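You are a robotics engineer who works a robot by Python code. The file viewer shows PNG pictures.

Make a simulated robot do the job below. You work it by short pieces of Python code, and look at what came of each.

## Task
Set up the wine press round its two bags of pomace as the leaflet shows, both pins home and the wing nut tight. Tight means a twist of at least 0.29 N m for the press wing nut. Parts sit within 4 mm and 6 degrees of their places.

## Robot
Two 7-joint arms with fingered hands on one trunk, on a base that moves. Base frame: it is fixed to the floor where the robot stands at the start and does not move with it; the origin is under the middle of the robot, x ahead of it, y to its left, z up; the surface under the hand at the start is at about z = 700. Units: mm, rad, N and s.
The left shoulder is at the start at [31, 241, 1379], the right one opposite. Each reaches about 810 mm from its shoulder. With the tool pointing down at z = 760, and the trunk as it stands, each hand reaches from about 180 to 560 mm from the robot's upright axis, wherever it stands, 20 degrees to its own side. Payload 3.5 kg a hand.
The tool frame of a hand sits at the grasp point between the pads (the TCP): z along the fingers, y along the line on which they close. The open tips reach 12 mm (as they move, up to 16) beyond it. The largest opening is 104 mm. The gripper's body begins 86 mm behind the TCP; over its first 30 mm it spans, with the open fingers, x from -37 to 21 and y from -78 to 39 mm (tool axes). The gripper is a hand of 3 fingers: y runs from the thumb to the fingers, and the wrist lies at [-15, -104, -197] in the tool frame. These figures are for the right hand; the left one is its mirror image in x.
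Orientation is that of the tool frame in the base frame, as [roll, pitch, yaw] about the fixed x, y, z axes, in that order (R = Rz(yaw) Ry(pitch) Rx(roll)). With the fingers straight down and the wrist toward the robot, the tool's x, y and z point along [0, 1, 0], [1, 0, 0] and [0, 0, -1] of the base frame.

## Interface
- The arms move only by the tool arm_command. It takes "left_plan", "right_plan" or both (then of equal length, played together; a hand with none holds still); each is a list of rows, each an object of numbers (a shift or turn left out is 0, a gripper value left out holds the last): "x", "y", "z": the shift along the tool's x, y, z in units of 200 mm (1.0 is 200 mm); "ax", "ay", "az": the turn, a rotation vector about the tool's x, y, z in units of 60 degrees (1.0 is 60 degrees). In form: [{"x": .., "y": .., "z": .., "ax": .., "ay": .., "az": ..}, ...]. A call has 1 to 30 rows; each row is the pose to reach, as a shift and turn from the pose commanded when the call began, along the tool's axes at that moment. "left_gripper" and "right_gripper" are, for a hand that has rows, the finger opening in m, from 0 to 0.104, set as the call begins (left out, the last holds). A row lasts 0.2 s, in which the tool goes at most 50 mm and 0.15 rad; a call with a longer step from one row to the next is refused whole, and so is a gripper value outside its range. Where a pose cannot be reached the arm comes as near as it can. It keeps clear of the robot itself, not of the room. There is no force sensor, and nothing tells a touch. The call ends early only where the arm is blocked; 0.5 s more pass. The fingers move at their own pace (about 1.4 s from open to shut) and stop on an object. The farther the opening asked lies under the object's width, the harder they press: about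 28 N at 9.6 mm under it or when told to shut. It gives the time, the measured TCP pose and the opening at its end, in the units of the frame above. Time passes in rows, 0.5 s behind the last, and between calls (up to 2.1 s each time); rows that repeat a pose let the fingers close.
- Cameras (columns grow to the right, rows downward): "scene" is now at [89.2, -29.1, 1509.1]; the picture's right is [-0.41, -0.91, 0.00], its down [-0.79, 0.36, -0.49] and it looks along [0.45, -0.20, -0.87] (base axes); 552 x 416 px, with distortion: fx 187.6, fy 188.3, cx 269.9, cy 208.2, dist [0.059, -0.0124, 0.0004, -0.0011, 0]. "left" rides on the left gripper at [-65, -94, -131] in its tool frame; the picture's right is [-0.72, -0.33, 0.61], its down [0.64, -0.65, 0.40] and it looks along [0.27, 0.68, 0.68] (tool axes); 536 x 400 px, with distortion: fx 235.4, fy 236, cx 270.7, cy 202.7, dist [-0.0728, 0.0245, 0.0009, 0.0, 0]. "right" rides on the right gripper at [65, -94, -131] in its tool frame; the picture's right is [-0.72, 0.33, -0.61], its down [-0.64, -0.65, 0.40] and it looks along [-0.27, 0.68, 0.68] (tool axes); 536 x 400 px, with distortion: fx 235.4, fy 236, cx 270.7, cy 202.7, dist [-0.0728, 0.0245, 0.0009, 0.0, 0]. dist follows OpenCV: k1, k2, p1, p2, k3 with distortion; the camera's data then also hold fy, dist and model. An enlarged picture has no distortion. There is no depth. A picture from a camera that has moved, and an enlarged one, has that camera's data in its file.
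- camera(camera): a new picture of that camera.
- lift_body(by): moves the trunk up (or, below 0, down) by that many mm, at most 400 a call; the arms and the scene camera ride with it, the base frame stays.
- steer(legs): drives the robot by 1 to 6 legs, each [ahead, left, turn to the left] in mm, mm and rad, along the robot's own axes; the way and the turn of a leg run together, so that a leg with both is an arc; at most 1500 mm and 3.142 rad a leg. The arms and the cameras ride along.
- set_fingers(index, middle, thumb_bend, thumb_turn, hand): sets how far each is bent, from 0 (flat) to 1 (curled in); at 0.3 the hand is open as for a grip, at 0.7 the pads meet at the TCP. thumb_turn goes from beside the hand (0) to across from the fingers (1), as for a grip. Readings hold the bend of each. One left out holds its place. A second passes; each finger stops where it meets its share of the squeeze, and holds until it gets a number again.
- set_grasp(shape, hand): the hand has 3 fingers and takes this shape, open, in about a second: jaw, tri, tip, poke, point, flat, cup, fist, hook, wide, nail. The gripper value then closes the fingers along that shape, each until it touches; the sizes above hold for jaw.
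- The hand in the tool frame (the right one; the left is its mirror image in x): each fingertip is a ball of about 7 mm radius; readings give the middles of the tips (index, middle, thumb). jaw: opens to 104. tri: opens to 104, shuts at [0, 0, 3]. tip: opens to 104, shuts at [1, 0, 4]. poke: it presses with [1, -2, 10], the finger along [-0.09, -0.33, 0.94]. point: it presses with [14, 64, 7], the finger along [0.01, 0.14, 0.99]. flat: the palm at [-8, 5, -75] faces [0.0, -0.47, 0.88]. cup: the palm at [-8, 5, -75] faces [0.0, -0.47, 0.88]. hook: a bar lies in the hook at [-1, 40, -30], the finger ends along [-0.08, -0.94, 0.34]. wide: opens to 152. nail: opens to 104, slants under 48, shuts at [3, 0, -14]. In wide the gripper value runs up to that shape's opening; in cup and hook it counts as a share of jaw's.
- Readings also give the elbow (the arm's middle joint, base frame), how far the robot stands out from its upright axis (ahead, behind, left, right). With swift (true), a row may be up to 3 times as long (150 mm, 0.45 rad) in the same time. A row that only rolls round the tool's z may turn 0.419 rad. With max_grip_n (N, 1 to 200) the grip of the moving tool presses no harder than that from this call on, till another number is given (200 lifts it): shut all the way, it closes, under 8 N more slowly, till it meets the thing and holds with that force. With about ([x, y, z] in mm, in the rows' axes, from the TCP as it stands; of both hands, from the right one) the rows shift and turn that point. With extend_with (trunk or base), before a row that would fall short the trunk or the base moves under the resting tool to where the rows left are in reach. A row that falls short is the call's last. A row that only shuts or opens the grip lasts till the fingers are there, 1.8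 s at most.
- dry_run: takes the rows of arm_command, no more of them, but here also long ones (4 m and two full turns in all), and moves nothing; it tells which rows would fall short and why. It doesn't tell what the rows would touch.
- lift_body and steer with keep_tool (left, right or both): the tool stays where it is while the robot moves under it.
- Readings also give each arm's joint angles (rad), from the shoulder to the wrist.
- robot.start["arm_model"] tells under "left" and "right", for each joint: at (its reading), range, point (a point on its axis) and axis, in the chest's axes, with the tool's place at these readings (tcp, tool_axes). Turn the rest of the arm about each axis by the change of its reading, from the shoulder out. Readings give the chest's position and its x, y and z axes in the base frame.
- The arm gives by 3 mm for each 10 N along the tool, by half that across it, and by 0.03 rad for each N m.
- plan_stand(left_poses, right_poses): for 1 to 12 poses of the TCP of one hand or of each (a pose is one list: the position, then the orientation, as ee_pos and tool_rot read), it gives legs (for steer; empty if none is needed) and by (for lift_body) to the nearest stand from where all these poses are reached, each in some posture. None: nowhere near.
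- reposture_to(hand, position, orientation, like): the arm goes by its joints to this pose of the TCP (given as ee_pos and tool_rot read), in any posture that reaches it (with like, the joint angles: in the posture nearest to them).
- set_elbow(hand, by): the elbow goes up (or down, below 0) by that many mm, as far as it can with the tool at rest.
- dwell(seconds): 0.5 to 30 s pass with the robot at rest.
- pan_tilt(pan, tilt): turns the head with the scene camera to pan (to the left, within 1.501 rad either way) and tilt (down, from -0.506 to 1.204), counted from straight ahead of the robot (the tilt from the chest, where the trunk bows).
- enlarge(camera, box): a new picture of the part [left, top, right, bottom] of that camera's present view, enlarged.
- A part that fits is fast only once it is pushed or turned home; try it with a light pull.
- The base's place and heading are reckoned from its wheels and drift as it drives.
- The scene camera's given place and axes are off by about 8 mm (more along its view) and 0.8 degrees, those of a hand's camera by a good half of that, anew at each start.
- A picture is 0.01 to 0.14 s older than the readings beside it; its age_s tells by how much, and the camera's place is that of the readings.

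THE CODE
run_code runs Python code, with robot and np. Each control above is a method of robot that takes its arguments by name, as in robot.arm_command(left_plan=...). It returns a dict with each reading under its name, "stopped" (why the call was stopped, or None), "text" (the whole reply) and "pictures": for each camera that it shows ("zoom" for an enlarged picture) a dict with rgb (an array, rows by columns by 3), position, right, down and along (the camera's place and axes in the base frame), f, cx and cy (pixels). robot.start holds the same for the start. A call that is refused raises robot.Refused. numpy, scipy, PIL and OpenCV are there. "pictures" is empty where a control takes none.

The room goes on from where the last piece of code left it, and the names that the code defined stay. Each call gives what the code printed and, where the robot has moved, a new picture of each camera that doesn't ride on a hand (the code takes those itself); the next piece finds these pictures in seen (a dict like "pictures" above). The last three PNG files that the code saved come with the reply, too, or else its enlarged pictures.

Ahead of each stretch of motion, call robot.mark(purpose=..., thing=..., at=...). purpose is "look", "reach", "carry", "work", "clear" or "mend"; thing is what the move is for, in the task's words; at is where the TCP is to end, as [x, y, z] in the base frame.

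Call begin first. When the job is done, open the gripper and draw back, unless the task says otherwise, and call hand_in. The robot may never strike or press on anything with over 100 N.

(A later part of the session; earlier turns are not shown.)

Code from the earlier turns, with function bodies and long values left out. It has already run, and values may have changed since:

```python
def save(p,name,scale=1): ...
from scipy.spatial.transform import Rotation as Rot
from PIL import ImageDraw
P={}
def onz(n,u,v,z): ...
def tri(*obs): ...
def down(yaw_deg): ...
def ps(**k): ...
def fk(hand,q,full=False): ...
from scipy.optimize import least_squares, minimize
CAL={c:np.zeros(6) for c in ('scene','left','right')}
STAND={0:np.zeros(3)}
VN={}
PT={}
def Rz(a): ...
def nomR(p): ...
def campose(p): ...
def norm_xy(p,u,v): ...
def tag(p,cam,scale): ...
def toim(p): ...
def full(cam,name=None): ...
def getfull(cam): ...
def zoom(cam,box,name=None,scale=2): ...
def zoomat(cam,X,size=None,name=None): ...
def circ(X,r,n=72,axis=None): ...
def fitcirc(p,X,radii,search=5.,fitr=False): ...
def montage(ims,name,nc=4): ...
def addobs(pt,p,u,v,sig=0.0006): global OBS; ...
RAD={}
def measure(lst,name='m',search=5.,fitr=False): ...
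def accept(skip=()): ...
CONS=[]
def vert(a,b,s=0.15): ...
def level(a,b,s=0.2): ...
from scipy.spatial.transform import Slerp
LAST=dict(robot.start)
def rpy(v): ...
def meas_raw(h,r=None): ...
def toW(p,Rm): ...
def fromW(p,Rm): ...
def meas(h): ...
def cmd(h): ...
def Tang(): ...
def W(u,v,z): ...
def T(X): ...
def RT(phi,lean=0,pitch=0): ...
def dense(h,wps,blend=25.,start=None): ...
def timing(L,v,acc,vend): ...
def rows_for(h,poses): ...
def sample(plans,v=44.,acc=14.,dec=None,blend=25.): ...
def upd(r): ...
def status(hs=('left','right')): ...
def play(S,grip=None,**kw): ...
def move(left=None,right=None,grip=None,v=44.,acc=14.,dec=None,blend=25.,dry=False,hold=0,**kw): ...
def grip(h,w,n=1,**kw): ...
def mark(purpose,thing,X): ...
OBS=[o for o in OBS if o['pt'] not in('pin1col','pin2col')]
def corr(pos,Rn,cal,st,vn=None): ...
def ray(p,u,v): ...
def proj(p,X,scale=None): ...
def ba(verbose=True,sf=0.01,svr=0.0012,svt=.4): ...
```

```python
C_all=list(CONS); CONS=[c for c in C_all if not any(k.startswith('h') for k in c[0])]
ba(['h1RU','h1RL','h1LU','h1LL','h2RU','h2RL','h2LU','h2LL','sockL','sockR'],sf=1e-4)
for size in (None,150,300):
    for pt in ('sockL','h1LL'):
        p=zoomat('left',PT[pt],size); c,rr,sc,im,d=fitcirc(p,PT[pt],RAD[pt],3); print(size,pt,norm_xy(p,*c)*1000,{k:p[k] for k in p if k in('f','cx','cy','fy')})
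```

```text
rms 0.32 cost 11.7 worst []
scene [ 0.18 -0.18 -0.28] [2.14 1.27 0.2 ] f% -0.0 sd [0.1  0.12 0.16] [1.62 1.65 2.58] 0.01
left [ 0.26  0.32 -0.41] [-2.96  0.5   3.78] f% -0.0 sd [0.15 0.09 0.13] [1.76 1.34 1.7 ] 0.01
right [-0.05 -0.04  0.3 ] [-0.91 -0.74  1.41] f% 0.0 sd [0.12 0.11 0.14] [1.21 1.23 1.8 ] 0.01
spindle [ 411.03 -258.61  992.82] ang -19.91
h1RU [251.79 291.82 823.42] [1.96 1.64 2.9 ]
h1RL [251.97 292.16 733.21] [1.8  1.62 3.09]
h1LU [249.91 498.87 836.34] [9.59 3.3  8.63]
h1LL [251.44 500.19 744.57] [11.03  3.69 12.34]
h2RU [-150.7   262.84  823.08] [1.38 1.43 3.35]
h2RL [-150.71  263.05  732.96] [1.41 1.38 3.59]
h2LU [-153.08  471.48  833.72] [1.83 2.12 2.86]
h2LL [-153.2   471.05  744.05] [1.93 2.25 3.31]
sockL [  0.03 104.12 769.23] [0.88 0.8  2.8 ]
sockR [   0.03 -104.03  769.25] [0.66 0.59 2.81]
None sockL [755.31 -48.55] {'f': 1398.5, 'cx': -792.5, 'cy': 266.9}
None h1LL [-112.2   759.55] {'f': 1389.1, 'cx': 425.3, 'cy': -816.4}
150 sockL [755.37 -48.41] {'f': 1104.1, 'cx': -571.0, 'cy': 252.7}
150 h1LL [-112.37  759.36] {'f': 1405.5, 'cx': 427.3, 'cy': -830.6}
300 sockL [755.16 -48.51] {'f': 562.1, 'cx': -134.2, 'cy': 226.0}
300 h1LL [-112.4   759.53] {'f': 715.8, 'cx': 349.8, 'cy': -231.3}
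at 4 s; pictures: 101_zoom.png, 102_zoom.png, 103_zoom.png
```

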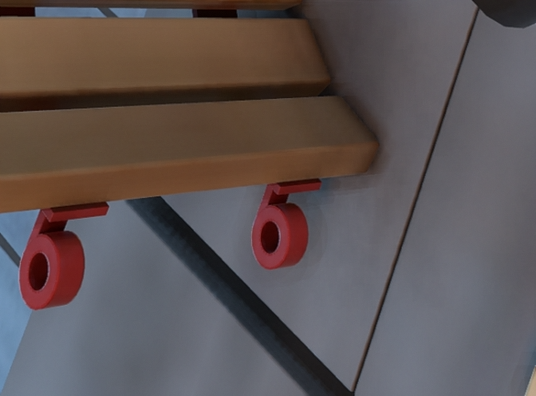

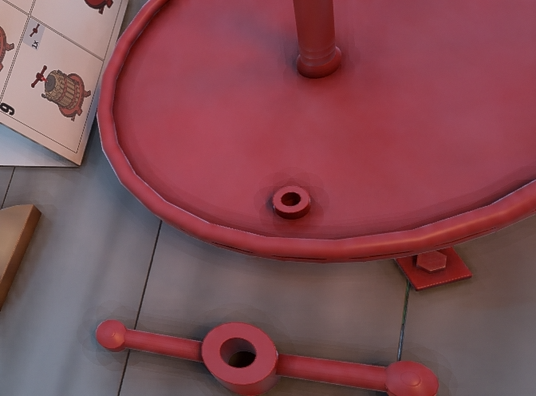

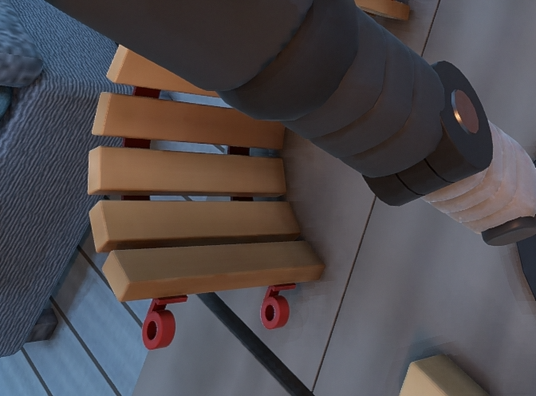

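```python
for h in ('h1R','h1L','h2R','h2L'): vert(h+'U',h+'L')
for k in ('RU','RL','LU','LL'): level('h1'+k,'h2'+k,0.4)
for h in ('h1','h2'): CONS.append(((h+'RU',h+'LU','sockR','sockL'),lambda A,B,C,D:np.array([np.linalg.norm((A-B)[:2])-np.linalg.norm(C-D)])/0.2))
_ba=ba
def ba(verbose=True,sf=1e-4,**k): _ba(verbose,sf,**k)
ba()
def Tz(n,pts,z): return np.array([T(onz(n,*q,z))[:2] for q in pts])
def cfit(Q):
    r=least_squares(lambda x:np.linalg.norm(Q-x[:2],axis=1)-x[2],np.r_[Q.mean(0),70]); return r.x, np.abs(r.fun).max().round(1)
for z in (818,822):
    Q=Tz('r_b1',[(590,292),(640,274),(690,266),(750,266),(810,277),(870,298),(920,332),(960,380),(995,435)],z); print(z,cfit(Q),Q[:,1].min())
    Q=Tz('s_bags',[(345,297),(380,313),(410,336),(441,362),(468,400),(484,440),(487,490),(478,530)],z); print(z,cfit(Q),Q[:,1].min())
for z in (702,706):
    Q=Tz('s_bags',[(530,425),(548,448),(600,484),(650,504),(700,513),(745,511),(780,497)],z); print('b2 bottom',z,cfit(Q),Q[:,0].min())
    print('b1 flat',Tz('r_b1',[(560,507),(650,556),(800,632),(905,683)],z))
    print('b1 flat s',Tz('s_bags',[(210,443),(245,590),(279,715)],z))
print('b2 flat top',Tz('r_b2',[(358,255),(450,155),(533,71)],820),Tz('s_bags',[(690,258),(800,251),(975,254)],820))
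zoom('left',[440,0,536,75],'a')
```

```text
rms 0.33 cost 12.4 worst []
scene [ 0.2  -0.17 -0.27] [2.05 1.46 0.38] f% -0.0 sd [0.09 0.11 0.15] [1.57 1.59 2.54] 0.01
left [ 0.29  0.32 -0.41] [-3.02  0.64  3.8 ] f% -0.0 sd [0.13 0.09 0.12] [1.74 1.31 1.69] 0.01
right [-0.05 -0.03  0.31] [-0.93 -0.76  1.37] f% 0.0 sd [0.12 0.11 0.13] [1.21 1.23 1.79] 0.01
spindle [ 411.03 -258.62  992.87] ang -19.92
top [  0.     0.   992.87] [0.71 0.58 2.37]
sockR [   0.03 -104.04  769.39] [0.64 0.58 2.75]
sockL [  0.03 104.12 769.36] [0.85 0.76 2.74]
nut [ 17.58 194.11 731.21] [1.04 1.03 2.83]
knob1 [228.93 167.56 738.14] [1.42 1.2  2.88]
h1RU [251.9  292.   823.39] [1.7  1.55 2.74]
h1RL [251.88 292.03 733.45] [1.69 1.55 2.95]
h2LU [-153.23  470.92  834.24] [1.72 1.95 2.66]
h2LL [-153.22  470.91  744.13] [1.73 1.95 2.86]
h2RL [-150.77  262.79  733.5 ] [1.18 1.3  2.96]
plate [ 87.98 375.92 727.17] [1.5  1.69 2.95]
h1LU [251.82 500.17 834.25] [2.12 2.16 2.66]
h1LL [251.8  500.21 744.14] [2.12 2.18 2.86]
h2RU [-150.76  262.77  823.32] [1.17 1.3  2.74]
ballfar [ 95.28 199.08 724.18] [1.69 1.28 3.15]
ballnear [-60.67 188.99 724.23] [1.21 1.21 3.12]
boardL [207.87 243.77 717.94] [2.44 1.6  3.4 ]
boardR [191.14  95.94 717.76] [2.1  1.21 3.4 ]
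pinhole [  88.03 -194.83  763.6 ] [2.21 1.55 5.26]
bolt [  91.17 -163.07  700.64] [2.14 1.11 5.35]
spout [-171.66  -18.65  765.69] [0.85 1.14 3.89]
b1a [  43.27 -237.51  824.37] [1.09 1.23 3.36]
b1m [ -16.8  -242.51  825.4 ] [0.76 1.14 3.53]
b1b [ -76.37 -236.58  824.36] [0.81 1.17 3.48]
b2b [  37.87 -491.03  824.42] [1.17 2.9  3.32]
b2a [  37.98 -372.15  823.99] [1.04 2.61 3.69]
b2m [  31.91 -430.44  824.93] [1.08 2.95 3.58]
818 (array([ -15.07, -206.24,   71.51]), np.float64(0.7)) -278.0900038709457
818 (array([ -15.17, -206.33,   71.99]), np.float64(0.8)) -278.36025431418494
822 (array([ -15.51, -205.39,   70.25]), np.float64(0.7)) -275.98085063946434
822 (array([ -17.3 , -204.53,   71.57]), np.float64(0.8)) -276.1429568744738
b2 bottom 702 (array([  72.53, -434.01,   73.82]), np.float64(0.7)) -1.059124933293997
b1 flat [[  47.4  -220.77]
 [  13.54 -220.01]
 [ -42.08 -220.17]
 [ -80.99 -220.84]]
b1 flat s [[  47.86 -222.21]
 [ -23.36 -220.81]
 [ -79.89 -221.43]]
b2 bottom 706 (array([  70.27, -431.34,   73.46]), np.float64(0.7)) -2.949550514478076
b1 flat [[  46.38 -220.04]
 [  12.92 -219.29]
 [ -42.06 -219.45]
 [ -80.52 -220.11]]
b1 flat s [[  45.72 -220.59]
 [ -25.14 -219.19]
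 [ -81.39 -219.81]]
b2 flat top [[  53.78 -368.22]
 [  54.72 -429.85]
 [  54.07 -498.21]] [[  54.52 -382.31]
 [  54.81 -426.81]
 [  48.69 -495.23]]
at 4 s; pictures: a.png
```

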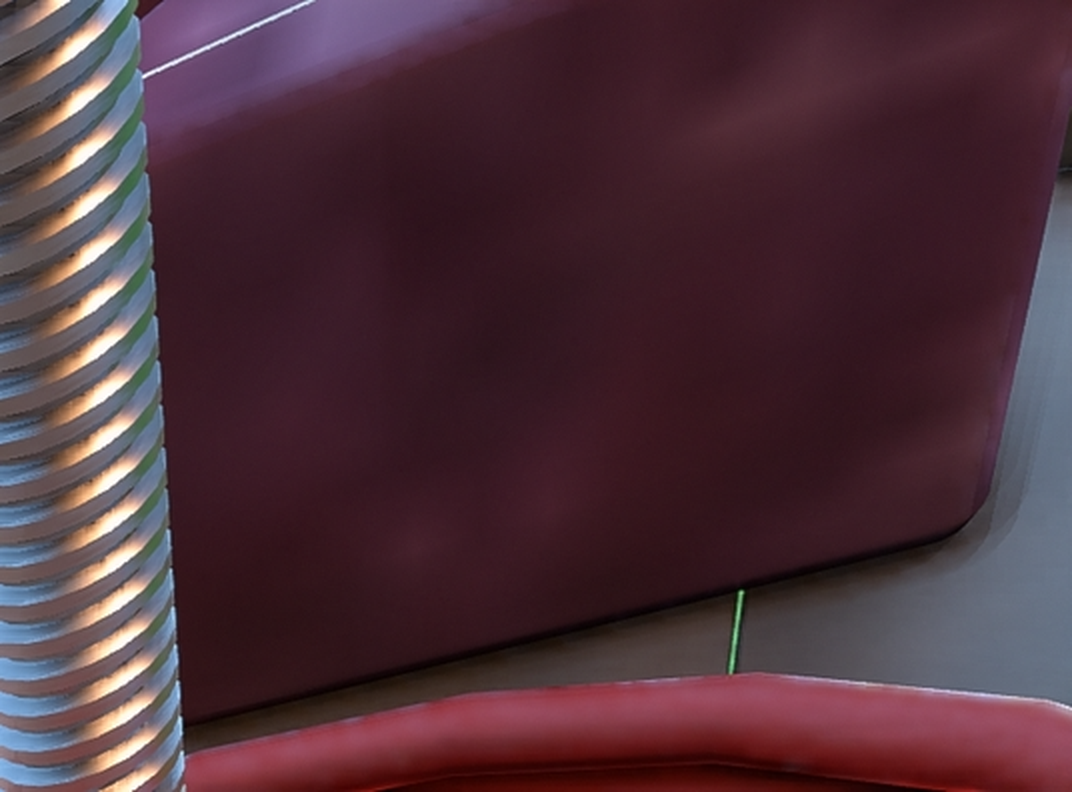

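```python
def overlay(p,curves,name,cols=None):
    if isinstance(p,str): p=P[p]
    im=toim(p); dr=ImageDraw.Draw(im); cs=cols or [(0,255,0),(255,255,0),(0,255,255),(255,0,255),(255,255,255)]
    for i,c in enumerate(curves):
        for q in proj(p,c): dr.ellipse([q[0]-1.5,q[1]-1.5,q[0]+1.5,q[1]+1.5],fill=cs[i%len(cs)])
    im.save(name+'.png')
p=zoomat('left',W(0,80,765),190)
overlay(p,[np.vstack([circ(W(0,104,761),9,40),circ(W(0,0,761),12,40),circ(W(0,0,761),128,300)]),circ(W(0,0,775),135,300)],'a')
g1=(W(-38.5,-247.5,802),RT(-90,-20))
mark('reach','bag of pomace',g1[0])
move(right=[(W(-50,-247.5,835),RT(-90,-20)),g1],dec=6)
zoom('right',[100,150,400,400],'b')
```

```text
EXTRA {"right joints allow a turn about the tool's z of": [3.316, -3.665]}
t 6.1 rows 7
right T [ -39.5 -248.1  801.3] err [-1.  -0.6 -0.7] [-0.03  0.12 -0.15] grip 84.0 q [-0.19  0.23  0.11  1.48 -0.5  -1.22  2.15] elbow T [-376. -195. 1089.]
at 6 s; pictures: scene, a.png, b.png
```

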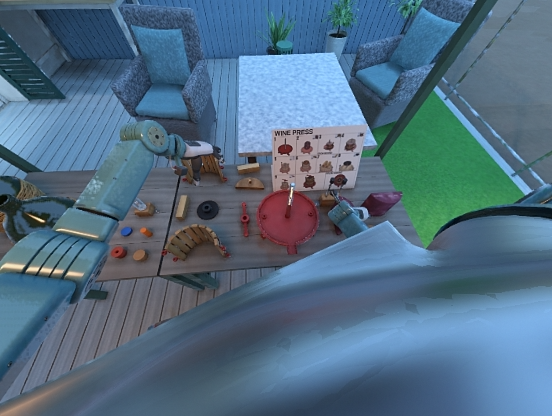

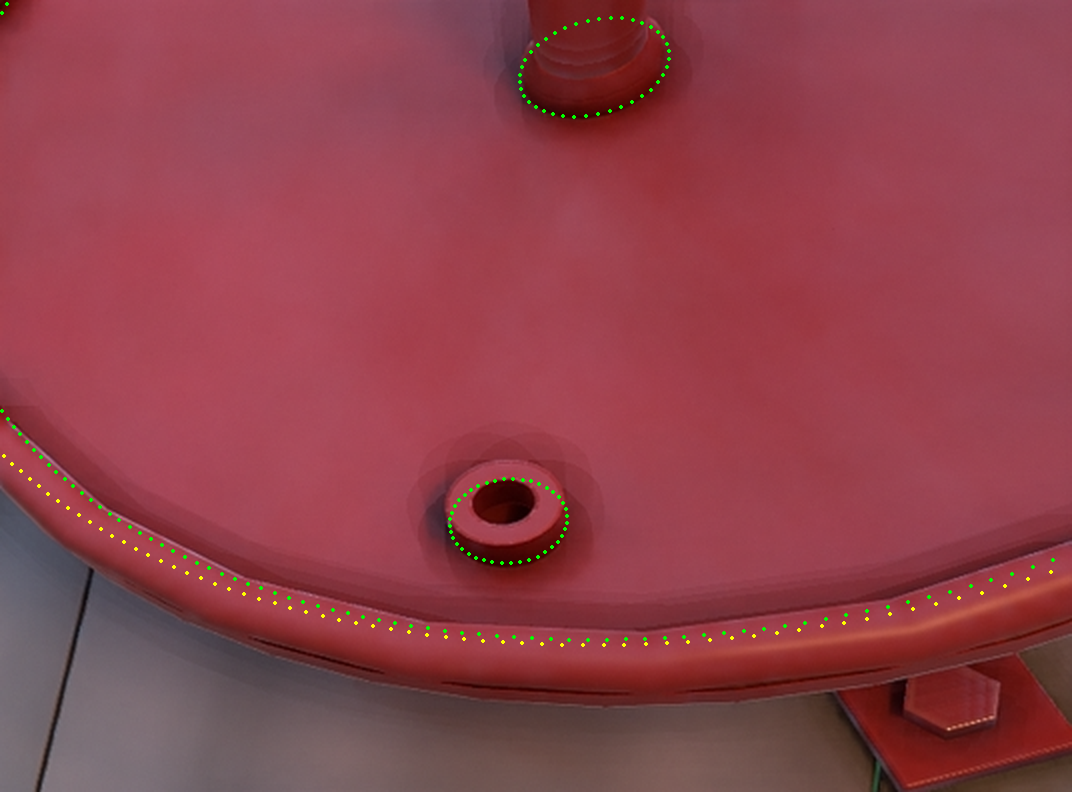

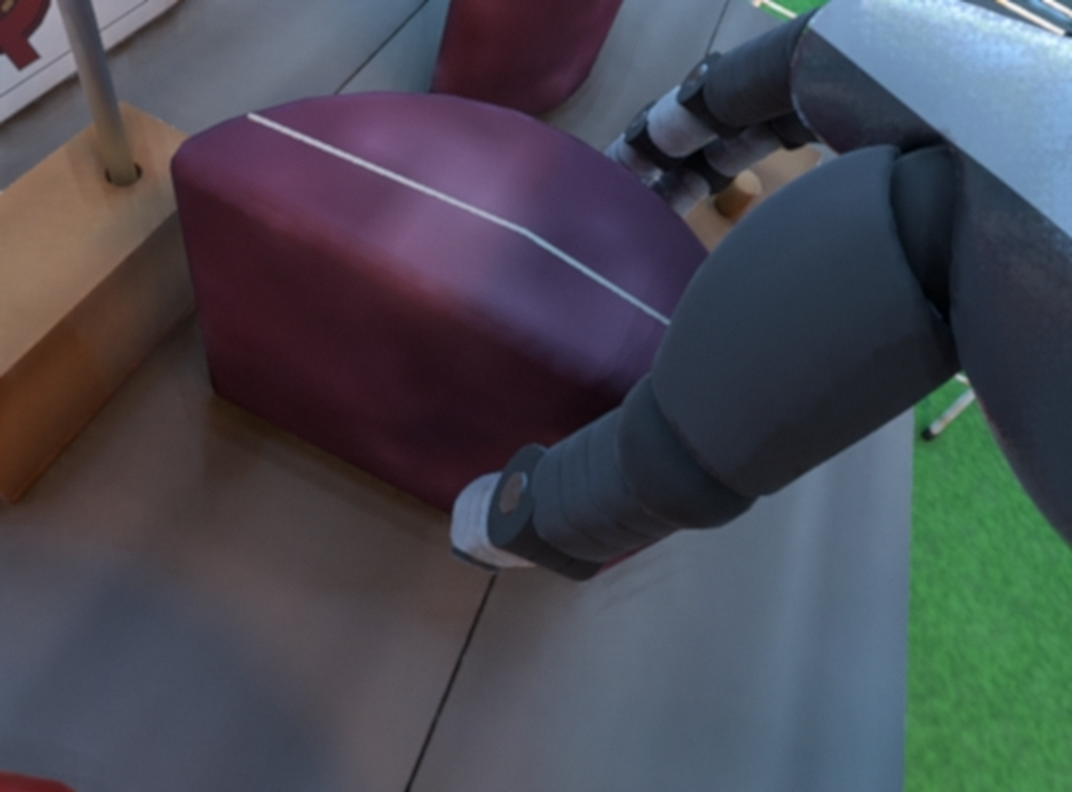

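```python
P['b1pre']=P['b']; print(proj('b',[PT['b1a'],PT['b1m']]))
addobs('b1a','b',250,117,0.002);addobs('b1m','b',527,233,0.002)
grip('right',0)
print(LAST['right_fingertips'],LAST['right_bend'])
zoom('right',[100,150,400,400],'a'); P['b1cl']=P['a']; Gb=meas('right')
mark('carry','bag of pomace',W(41,-22,863))
move(right=[(g1[0]+[0,0,75],g1[1])])
print(LAST['right_fingertips'])
zoom('right',[100,150,400,400],'b')
```

```text
[[255.79 117.52]
 [531.84 233.56]]
EXTRA {"right joints allow a turn about the tool's z of": [3.316, -3.665]}
t 7.9 rows 1
right T [ -39.6 -248.2  801.4] err [-1.1 -0.7 -0.6] [-0.03  0.12 -0.15] grip 48.6 q [-0.2   0.23  0.11  1.48 -0.5  -1.22  2.15] elbow T [-376. -195. 1089.]
[[5.6, 32.4, 4.3], [-11.1, 27.5, 3.8], [-0.1, -32.7, 3.9]] [0.51, 0.54, 0.51, 1.0]
EXTRA {"right joints allow a turn about the tool's z of": [3.491, -6.283]}
t 9.3 rows 5
right T [ -39.7 -248.4  877.5] err [-1.2 -0.9  0.5] [-0.09  0.29 -0.05] grip 40.6 q [-0.27  0.25  0.16  1.81 -0.43 -1.45  2.  ] elbow T [-391. -206. 1094.]
[[4.9, 30.5, 4.0], [-12.4, 27.9, 3.9], [-0.7, -31.3, 2.6]]
at 9 s; pictures: scene, a.png, b.png
```

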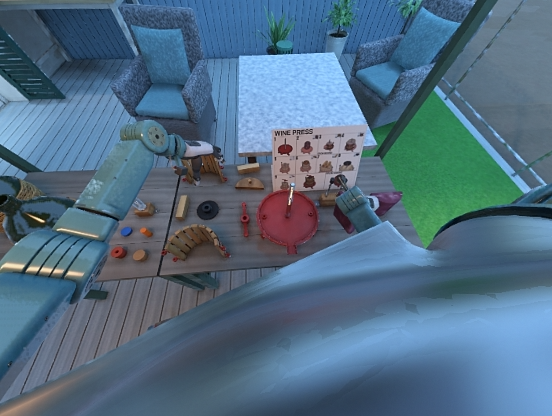

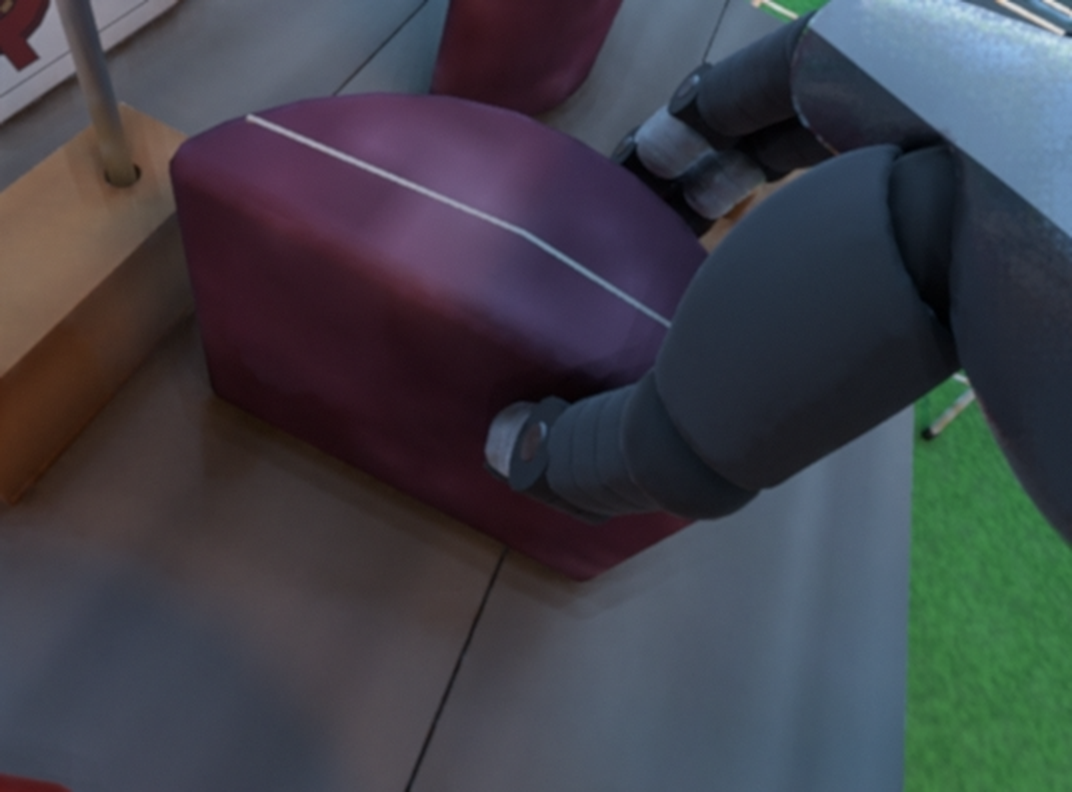

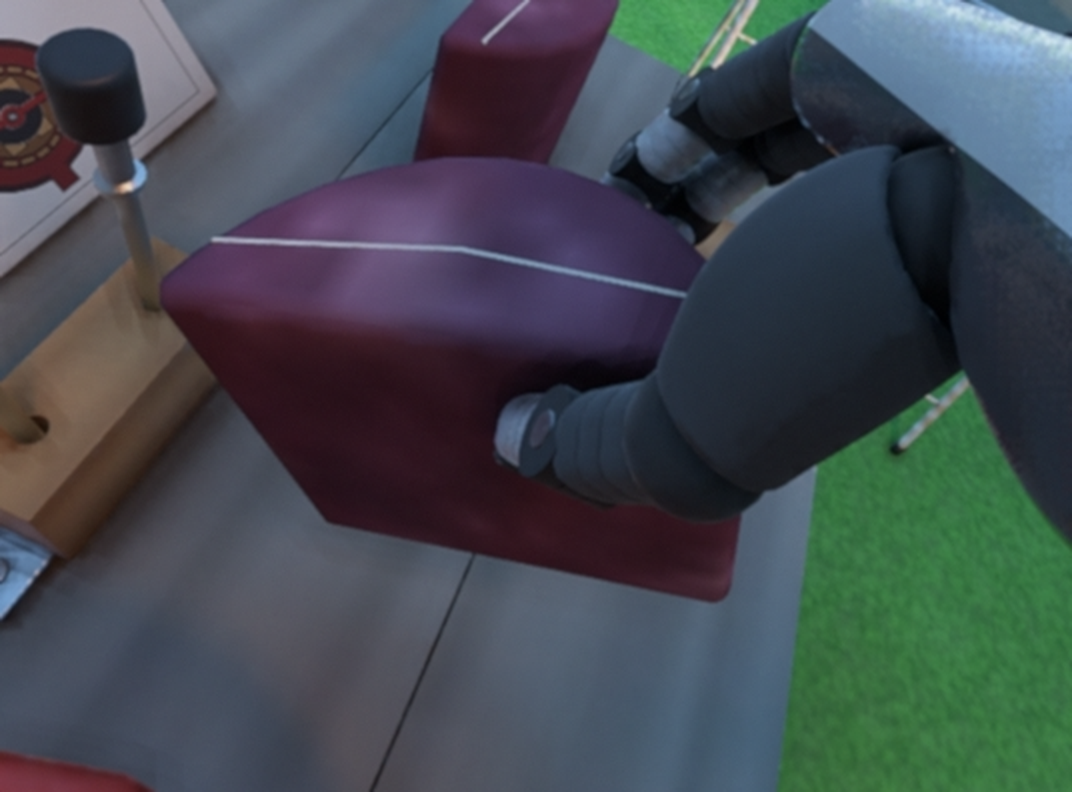

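```python
def fitpose(model,obs,X0,R0,prior=None):
    """model pts in part frame; obs: (pic,key,u,v)"""
    def res(x):
        Rm=Rot.from_rotvec(x[3:]).as_matrix()@R0; r=[]
        for n,k,u,v in obs:
            o,d=ray(n,u,v); Y=Rm@np.array(model[k])+X0+x[:3]-o; r+=list(Y-d*(Y@d))
        r+=list(x[:3]/200)+list(x[3:]/2)
        if prior: r+=list(prior(X0+x[:3],Rm))
        return r
    s=least_squares(res,np.zeros(6)); print('fit rms',np.sqrt(np.mean(s.fun**2)).round(2)); return X0+s.x[:3],Rot.from_rotvec(s.x[3:]).as_matrix()@R0
ZT=701.5
c1=onz('b1cl',216,396,703);c2=onz('b1cl',584,579,703); print(T(c1),T(c2))
# bag frame: x outward (to curved side), y along chord, origin at arc centre on the floor
B1=(W(-16.6,-206,ZT),Rz(Tang()+np.radians(-90.4)))
tob=lambda X:B1[1].T@(X-B1[0])
BM={'a':tob(PT['b1a']),'m':tob(PT['b1m']),'b':tob(PT['b1b']),'c1':tob(c1),'c2':tob(c2)}; print(BM)
X,Rm=fitpose(BM,[('b','a',213,239),('b','m',461,249),('b','c1',327,521),('b','c2',725,598)],B1[0]+[0,0,75],B1[1])
def show(X,Rm): print('part T',T(X).round(1),'rpy',Rot.from_matrix(Rz(-Tang())@Rm).as_euler('xyz',degrees=True).round(1))
show(X,Rm); p,Rt=meas('right'); print('TCP in bag',Rm.T@(p-X),'was',B1[1].T@(Gb[0]-B1[0])); print([T(Rm@BM[k]+X) for k in BM])
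zoomat('scene',W(-30,-240,820),260,'a'); zoom('left',[400,0,536,100],'c')
```

```text
[  48.37 -221.2   703.  ] [ -79.93 -221.77  703.  ]
{'a': array([ 31.09,  60.09, 122.87]), 'm': array([ 36.51,   0.06, 123.9 ]), 'b': array([ 30.99, -59.55, 122.86]), 'c1': array([14.75, 65.07,  1.5 ]), 'c2': array([ 16.22, -63.22,   1.5 ])}
fit rms 0.27
part T [ -62.7 -203.5  778.5] rpy [-24.3   3.1 -83.9]
TCP in bag [ 41.69 -25.32  99.84] was [ 42.39 -22.74  99.9 ]
[array([  45.91, -227.77,  863.86]), array([  -7.32, -240.31,  889.22]), array([ -62.2 , -241.92,  913.11]), array([  -1.71, -210.4 ,  752.27]), array([-117.47, -227.13,  805.01])]
at 9 s; pictures: a.png, c.png
```

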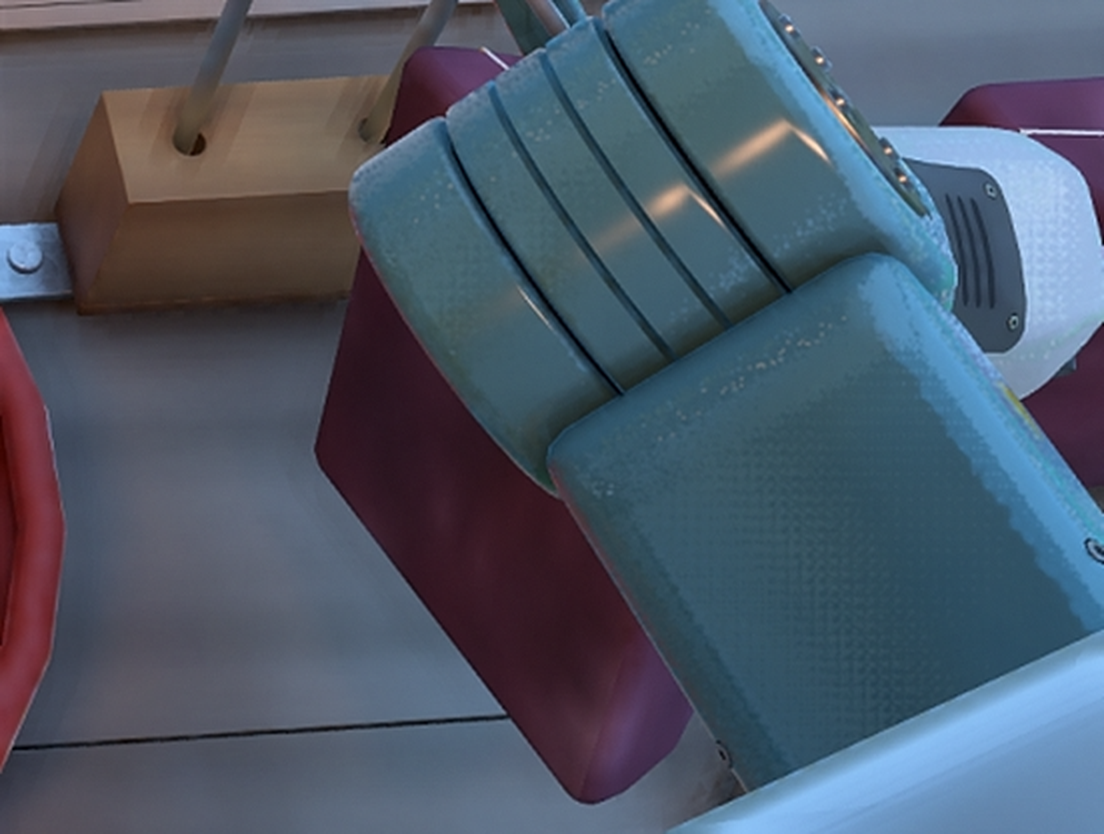

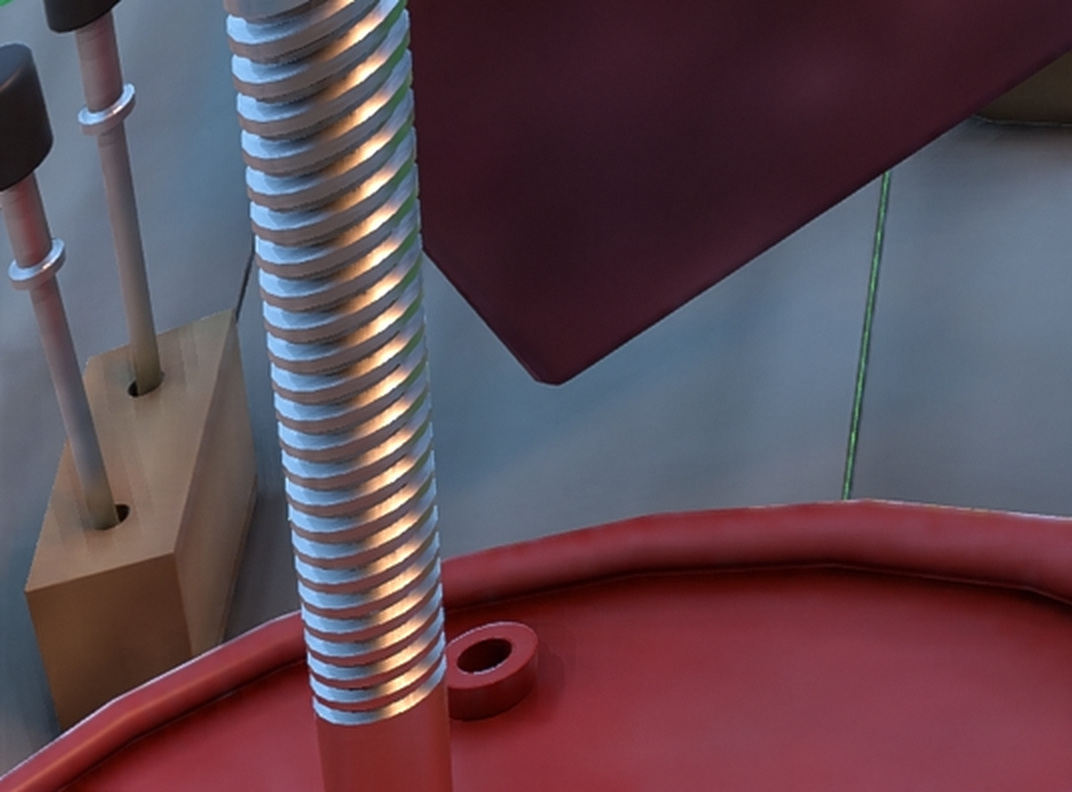

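```python
def handsph(h,g):
    a=g/2+7
    S=[(0,-a,3,9),(0,-a-6,-14,11),(0,-(a+6)*.6-17,-34,12),(-2,-(a+6)*.25-33,-55,15),(-3,-42,-75,20),(-5,-40,-98,24),
       (6,a,3,8),(8,a+5,-14,9),(10,(a+5)*.8+14,-34,10),(12,(a+5)*.4+24,-58,11),(-11,a,3,8),(-12,a+5,-14,9),(-13,(a+5)*.8+14,-34,10),(-14,(a+5)*.4+24,-58,11),
       (8,22,-85,16),(-14,22,-85,16),(-4,0,-98,26),(-8,-30,-118,30),(-15,-68,-150,44),(-15,-104,-197,58),(69,-104,-141,26),(40,-90,-150,18)]
    S=np.array(S,float)
    if h=='left': S[:,0]*=-1
    return S
def sd_cyl(u,v,r,z0,z1):
    def f(Q):
        d=np.stack([np.hypot(Q[:,0]-u,Q[:,1]-v)-r,np.abs(Q[:,2]-(z0+z1)/2)-(z1-z0)/2],1); return np.linalg.norm(np.maximum(d,0),axis=1)+np.minimum(d.max(1),0)
    return f
def sd_box(c,hs,Rm=np.eye(3)):
    def f(Q):
        d=np.abs((Q-c)@Rm)-hs; return np.linalg.norm(np.maximum(d,0),axis=1)+np.minimum(d.max(1),0)
    return f
def sd_ring(u,v,r0,r1,z0,z1,ang=None):
    def f(Q):
        D=Q[:,:2]-[u,v]; rr=np.hypot(*D.T); d=[np.abs(rr-(r0+r1)/2)-(r1-r0)/2,np.abs(Q[:,2]-(z0+z1)/2)-(z1-z0)/2]
        if ang is not None: d.append(-(D@[np.cos(np.radians(ang)),np.sin(np.radians(ang))]))
        d=np.stack(d,1); return np.linalg.norm(np.maximum(d,0),axis=1)+np.minimum(d.max(1),0)
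    return f
lt=tri(('l',471,217),('s_left',1016,-100))  # placeholder, replaced below
P['a0']=zoom('scene',[265,120,370,200]); 
ltl=tri(('l',471,217),('a0',77,99)); print('leaflet top left',T(ltl[0]),ltl[1], T(onz('l',720,356,702)),T(onz('l',793,84,702)),T(onz('l',585,354,702)))
OB={'spindle':sd_cyl(0,0,9,700,993),'pin1':sd_cyl(86,-192,13,700,897),'pin2':sd_cyl(82,-241,13,700,897),'holder':sd_box([88,-220,732],[16,48,32]),
 'rim':sd_ring(0,0,132,146,700,776),'table':sd_box([80,200,680],[285,900,21.5]),'bag2':sd_box([25,-431,763],[30,66,62]),
 'h1':sd_ring(252,396,80,94,700,863,0),'h2':sd_ring(-152,367,80,94,700,863,0),'sockR':sd_cyl(0,-104,9,700,769.4),'sockL':sd_cyl(0,104,9,700,769.4)}
def clear(h,poses,g,part=None,skip=(),skip_part=()):
    S=handsph(h,g); best={}
    for i,(p,Rm) in enumerate(poses):
        for tagn,Q,rr in [('hand',S[:,:3],S[:,3])]+([('part',part,0)] if part is not None else []):
            Qt=T(Q@Rm.T+p)
            for k,f in OB.items():
                if k in skip or (tagn=='part' and k in skip_part): continue
                d=f(Qt)-rr; j=int(np.argmin(d))
                if d[j]<best.get((tagn,k),(30,))[0]: best[tagn,k]=(round(float(d[j]),1),i,j)
    print('clear (mm, step of %d, sphere):'%len(poses),best)
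def chk(h,wps,g,part=None,start=None,blend=25,**k):
    Xs,Qs,s=dense(h,wps,blend,start); I=list(range(0,len(Xs),4))+[len(Xs)-1]; clear(h,[(Xs[i],Qs[i].as_matrix()) for i in I],g,part,**k)
def bagpts():
    a=np.radians(np.linspace(-62,62,11)); o=np.vstack([np.c_[73*np.cos(a),73*np.sin(a)],np.c_[np.full(14,14.5),np.linspace(-66,66,14)]])
    return np.vstack([np.c_[o,np.full(len(o),z)] for z in (0,30,60,90,122)])
p,Rt=meas('right'); inh=(bagpts()@Rm.T+X-p)@Rt; cornerT=(Rm@BM['c1']+X-p)@Rt
print('corner rel TCP at phi 0',RT(0,-20)@cornerT@Rz(Tang()))
```

```text
leaflet top left [315.6   46.83 963.3 ] [1.4, 1.4] [166.83  47.94 702.  ] [ 168.46 -376.51  702.  ] [357.31  49.74 702.  ]
corner rel TCP at phi 0 [ -38.17   38.58 -124.98]
at 9 s; pictures: 117_zoom.png
```

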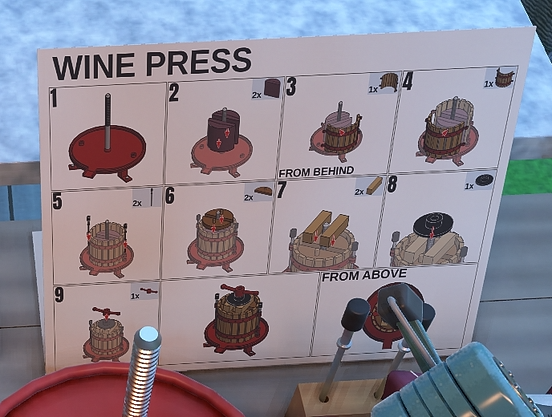

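```python
OB['leaflet']=sd_box([242,-165,832],[3,213,152],Rot.from_rotvec([0,np.radians(29.7),0]).as_matrix())
ZF=761.5
Rh=RT(0,-20); Rb_t=Rh@Rt.T@Rm; Rb_u=Rz(Tang()); tcpb=Rm.T@(p-X)
corner=W(60,65,ZF+1.5)
sl=Slerp([0,1],Rot.from_matrix([Rb_t,Rb_u]))
arc=[(corner+sl(t).as_matrix()@(tcpb-BM['c1']),Rh) for t in np.linspace(0,1,7)]
print([T(a[0]).round(1).tolist() for a in arc])
carry=[(W(-38,-225,965),RT(-82,-20)),(W(35,-120,990),RT(-35,-20)),(W(100,-30,955),Rh),(arc[0][0]+[0,0,25],Rh),(arc[0][0]+[0,0,3],Rh)]
chk('right',carry,46,inh)
clear('right',arc,46); chk('right',[(W(42,-25,861.5),Rh)],46,start=arc[-1]); clear('right',[(W(42,-25,861.5+z),Rh) for z in (0,15,30,45)],66)
move(right=carry+arc+[(W(42,-25,861.5),Rh)],dry=True)
```

```text
[[98.2, 26.4, 888.0], [96.7, 17.0, 885.1], [95.0, 7.8, 881.6], [93.2, -1.1, 877.4], [91.3, -9.6, 872.7], [89.2, -17.7, 867.3], [86.9, -25.4, 861.3]]
clear (mm, step of 166, sphere): {('part', 'pin1'): (24.8, 7, 124), ('part', 'pin2'): (20.0, 0, 110), ('hand', 'spindle'): (8.6, 165, 18), ('part', 'rim'): (9.2, 165, 6)}
clear (mm, step of 7, sphere): {('hand', 'spindle'): (0.5, 6, 20)}
clear (mm, step of 13, sphere): {('hand', 'spindle'): (0.5, 0, 20)}
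clear (mm, step of 4, sphere): {('hand', 'spindle'): (6.1, 3, 0)}
20 rows: every row is in reach
right fingertips at the last pose, as now bent (base frame): [[473.0, -302.0, 860.0], [464.0, -315.0, 854.0], [412.0, -286.0, 858.0]]
at 9 s; pictures: scene
```

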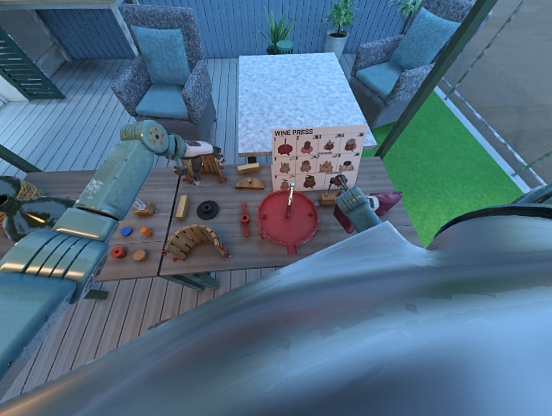

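```python
Rh=RT(0,-36)
arc=[(a[0],Rh) for a in arc]
carry=[(W(-38,-225,965),RT(-82,-22)),(W(35,-120,990),RT(-35,-30)),(W(100,-30,955),Rh),(arc[0][0]+[0,0,30],Rh),(arc[0][0]+[0,0,8],Rh)]
chk('right',carry,46)
clear('right',arc,46); chk('right',[(W(42,-25,861.5),Rh)],46,start=arc[-1])
r=move(right=carry+arc+[(W(42,-25,861.5),Rh)],dry=True)
if 'every row is in reach' in r['text']:
    move(right=carry,v=36,acc=8,dec=5)
    print(LAST['right_fingertips'])
    full('right','r'); zoom('left',[340,0,536,170],'a'); zoomat('scene',W(50,0,840),300,'b')
```

```text
clear (mm, step of 167, sphere): {('hand', 'spindle'): (28.5, 166, 18)}
clear (mm, step of 7, sphere): {('hand', 'spindle'): (18.4, 3, 20)}
clear (mm, step of 13, sphere): {('hand', 'spindle'): (8.2, 12, 0)}
20 rows: every row is in reach
right fingertips at the last pose, as now bent (base frame): [[473.0, -301.0, 861.0], [464.0, -313.0, 851.0], [413.0, -285.0, 859.0]]
EXTRA {"right joints allow a turn about the tool's z of": [2.094, -0.175]}
t 14.6 rows 24
right T [ 97.5  26.7 897.1] err [-0.7  0.3  1.1] [-0.25  0.17 -0.06] grip 39.7 q [ 0.26  0.63 -0.51  1.36  0.74 -0.45  0.8 ] elbow T [-232. -240. 1139.]
[[6.5, 30.4, 3.5], [-12.0, 27.2, 2.4], [-0.7, -31.3, 2.6]]
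at 15 s; pictures: scene, r.png, a.png, b.png
```

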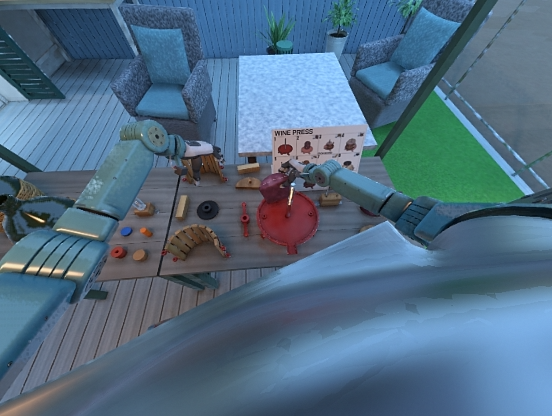

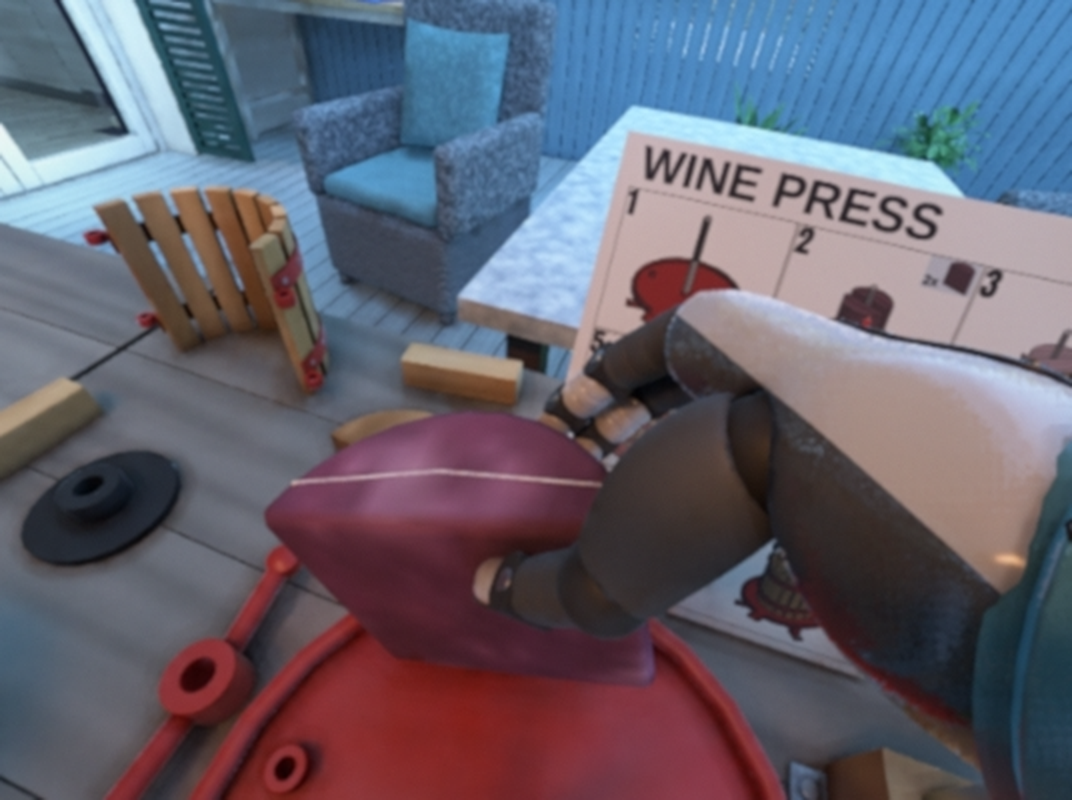

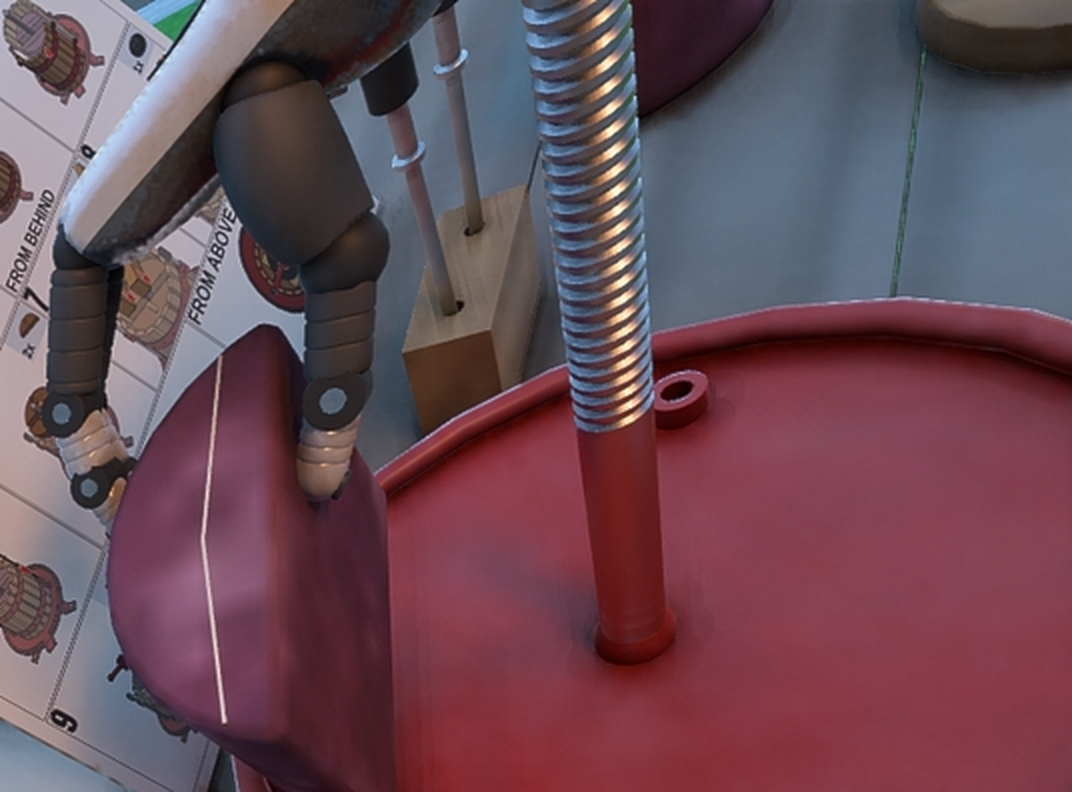

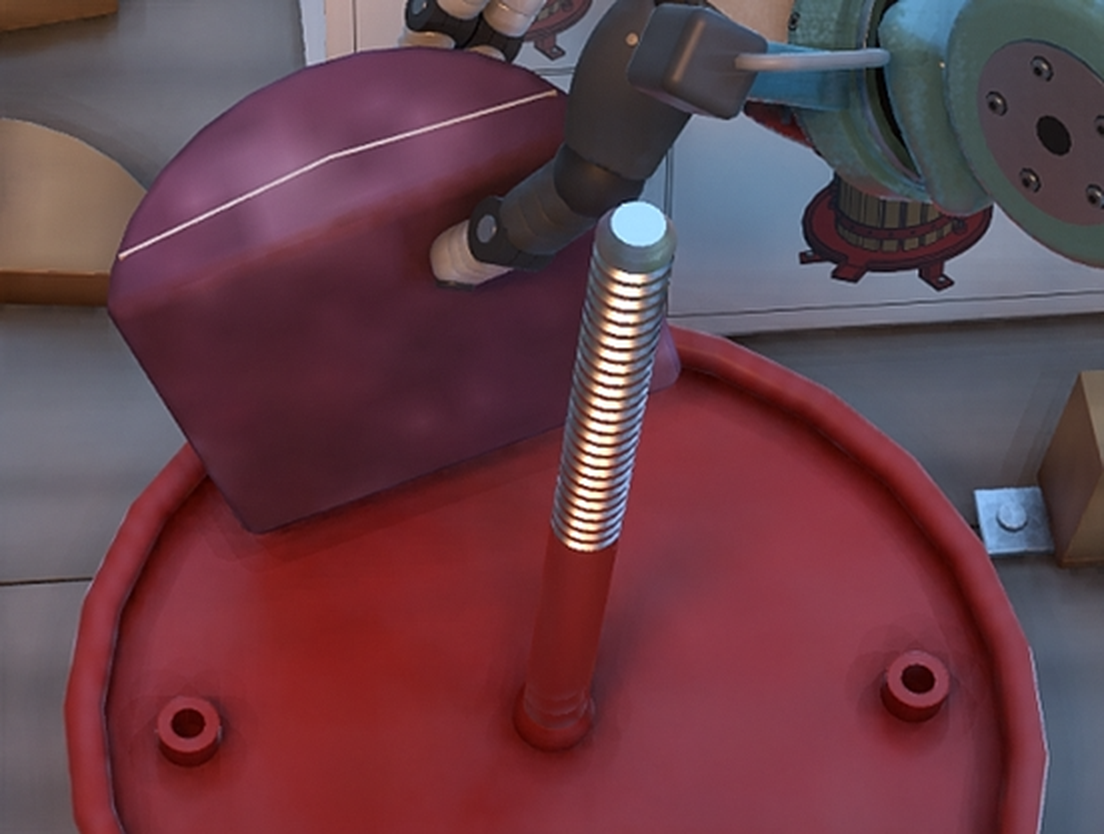

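```python
measure([('right',k) for k in ['sockL','nut','plate','h1RU','h1RL','h1LU','h1LL']]+[('left','sockL'),('left','nut'),('scene','sockL'),('scene','sockR'),('scene','top')],search=4)
X,Rm=fitpose(BM,[('b','a',120,257),('b','m',332,157),('b','b',556,93),('b','c1',258,532),('a','a',224,722),('a','m',203,540),('a','b',222,355),('r','a',292,483),('r','m',442,471),('r','c1',398,657),('r','c2',654,683)],W(50,0,790),Rb_t)
show(X,Rm); p,Rt=meas('right'); print('TCP in bag',Rm.T@(p-X)); print([T(Rm@BM[k]+X) for k in BM]); print('lowest',(bagpts()@Rm.T+X)[:,2].min())
```

```text
0 right sockL shift mm [-0.3 -0.1] r [4.67 8.95] score 0.94
1 right nut shift mm [-0.2 -0.2] r [ 9.45 19.8 ] score 1.0
2 right plate shift mm [-0.4 -0.3] r [10.1 20.5] score 0.93
3 right h1RU shift mm [-0.3 -0.2] r [3.8 7.9] score 1.05
4 right h1RL shift mm [-0.1 -0.2] r [3.8 7.9] score 1.08
5 right h1LU shift mm [ 0.1 -0.1] r [3.8 7.9] score 1.34
6 right h1LL shift mm [-0.  -0.2] r [3.8 7.9] score 1.22
7 left sockL shift mm [-2.2  0.2] r [4.67 8.95] score 1.27
8 left nut shift mm [-2.  -0.3] r [ 9.45 19.8 ] score 1.12
9 scene sockL shift mm [ 0.2 -0. ] r [4.67 8.95] score 1.41
10 scene sockR shift mm [-0.  -0.1] r [4.67 8.95] score 1.57
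11 scene top shift mm [ 0.1 -0.1] r [5.95] score 1.78
fit rms 0.58
part T [ 55.7  16.1 789.8] rpy [-17.4   2.5   8.5]
TCP in bag [ 38.26 -28.37 105.43]
[array([ 76.76, 114.27, 887.67]), array([ 91.33,  58.83, 906.31]), array([ 95.03,   1.55, 923.33]), array([ 60.26,  80.  , 771.15]), array([ 81.41, -40.65, 809.34])]
lowest 769.0638981118027
at 15 s; pictures: m.png
```

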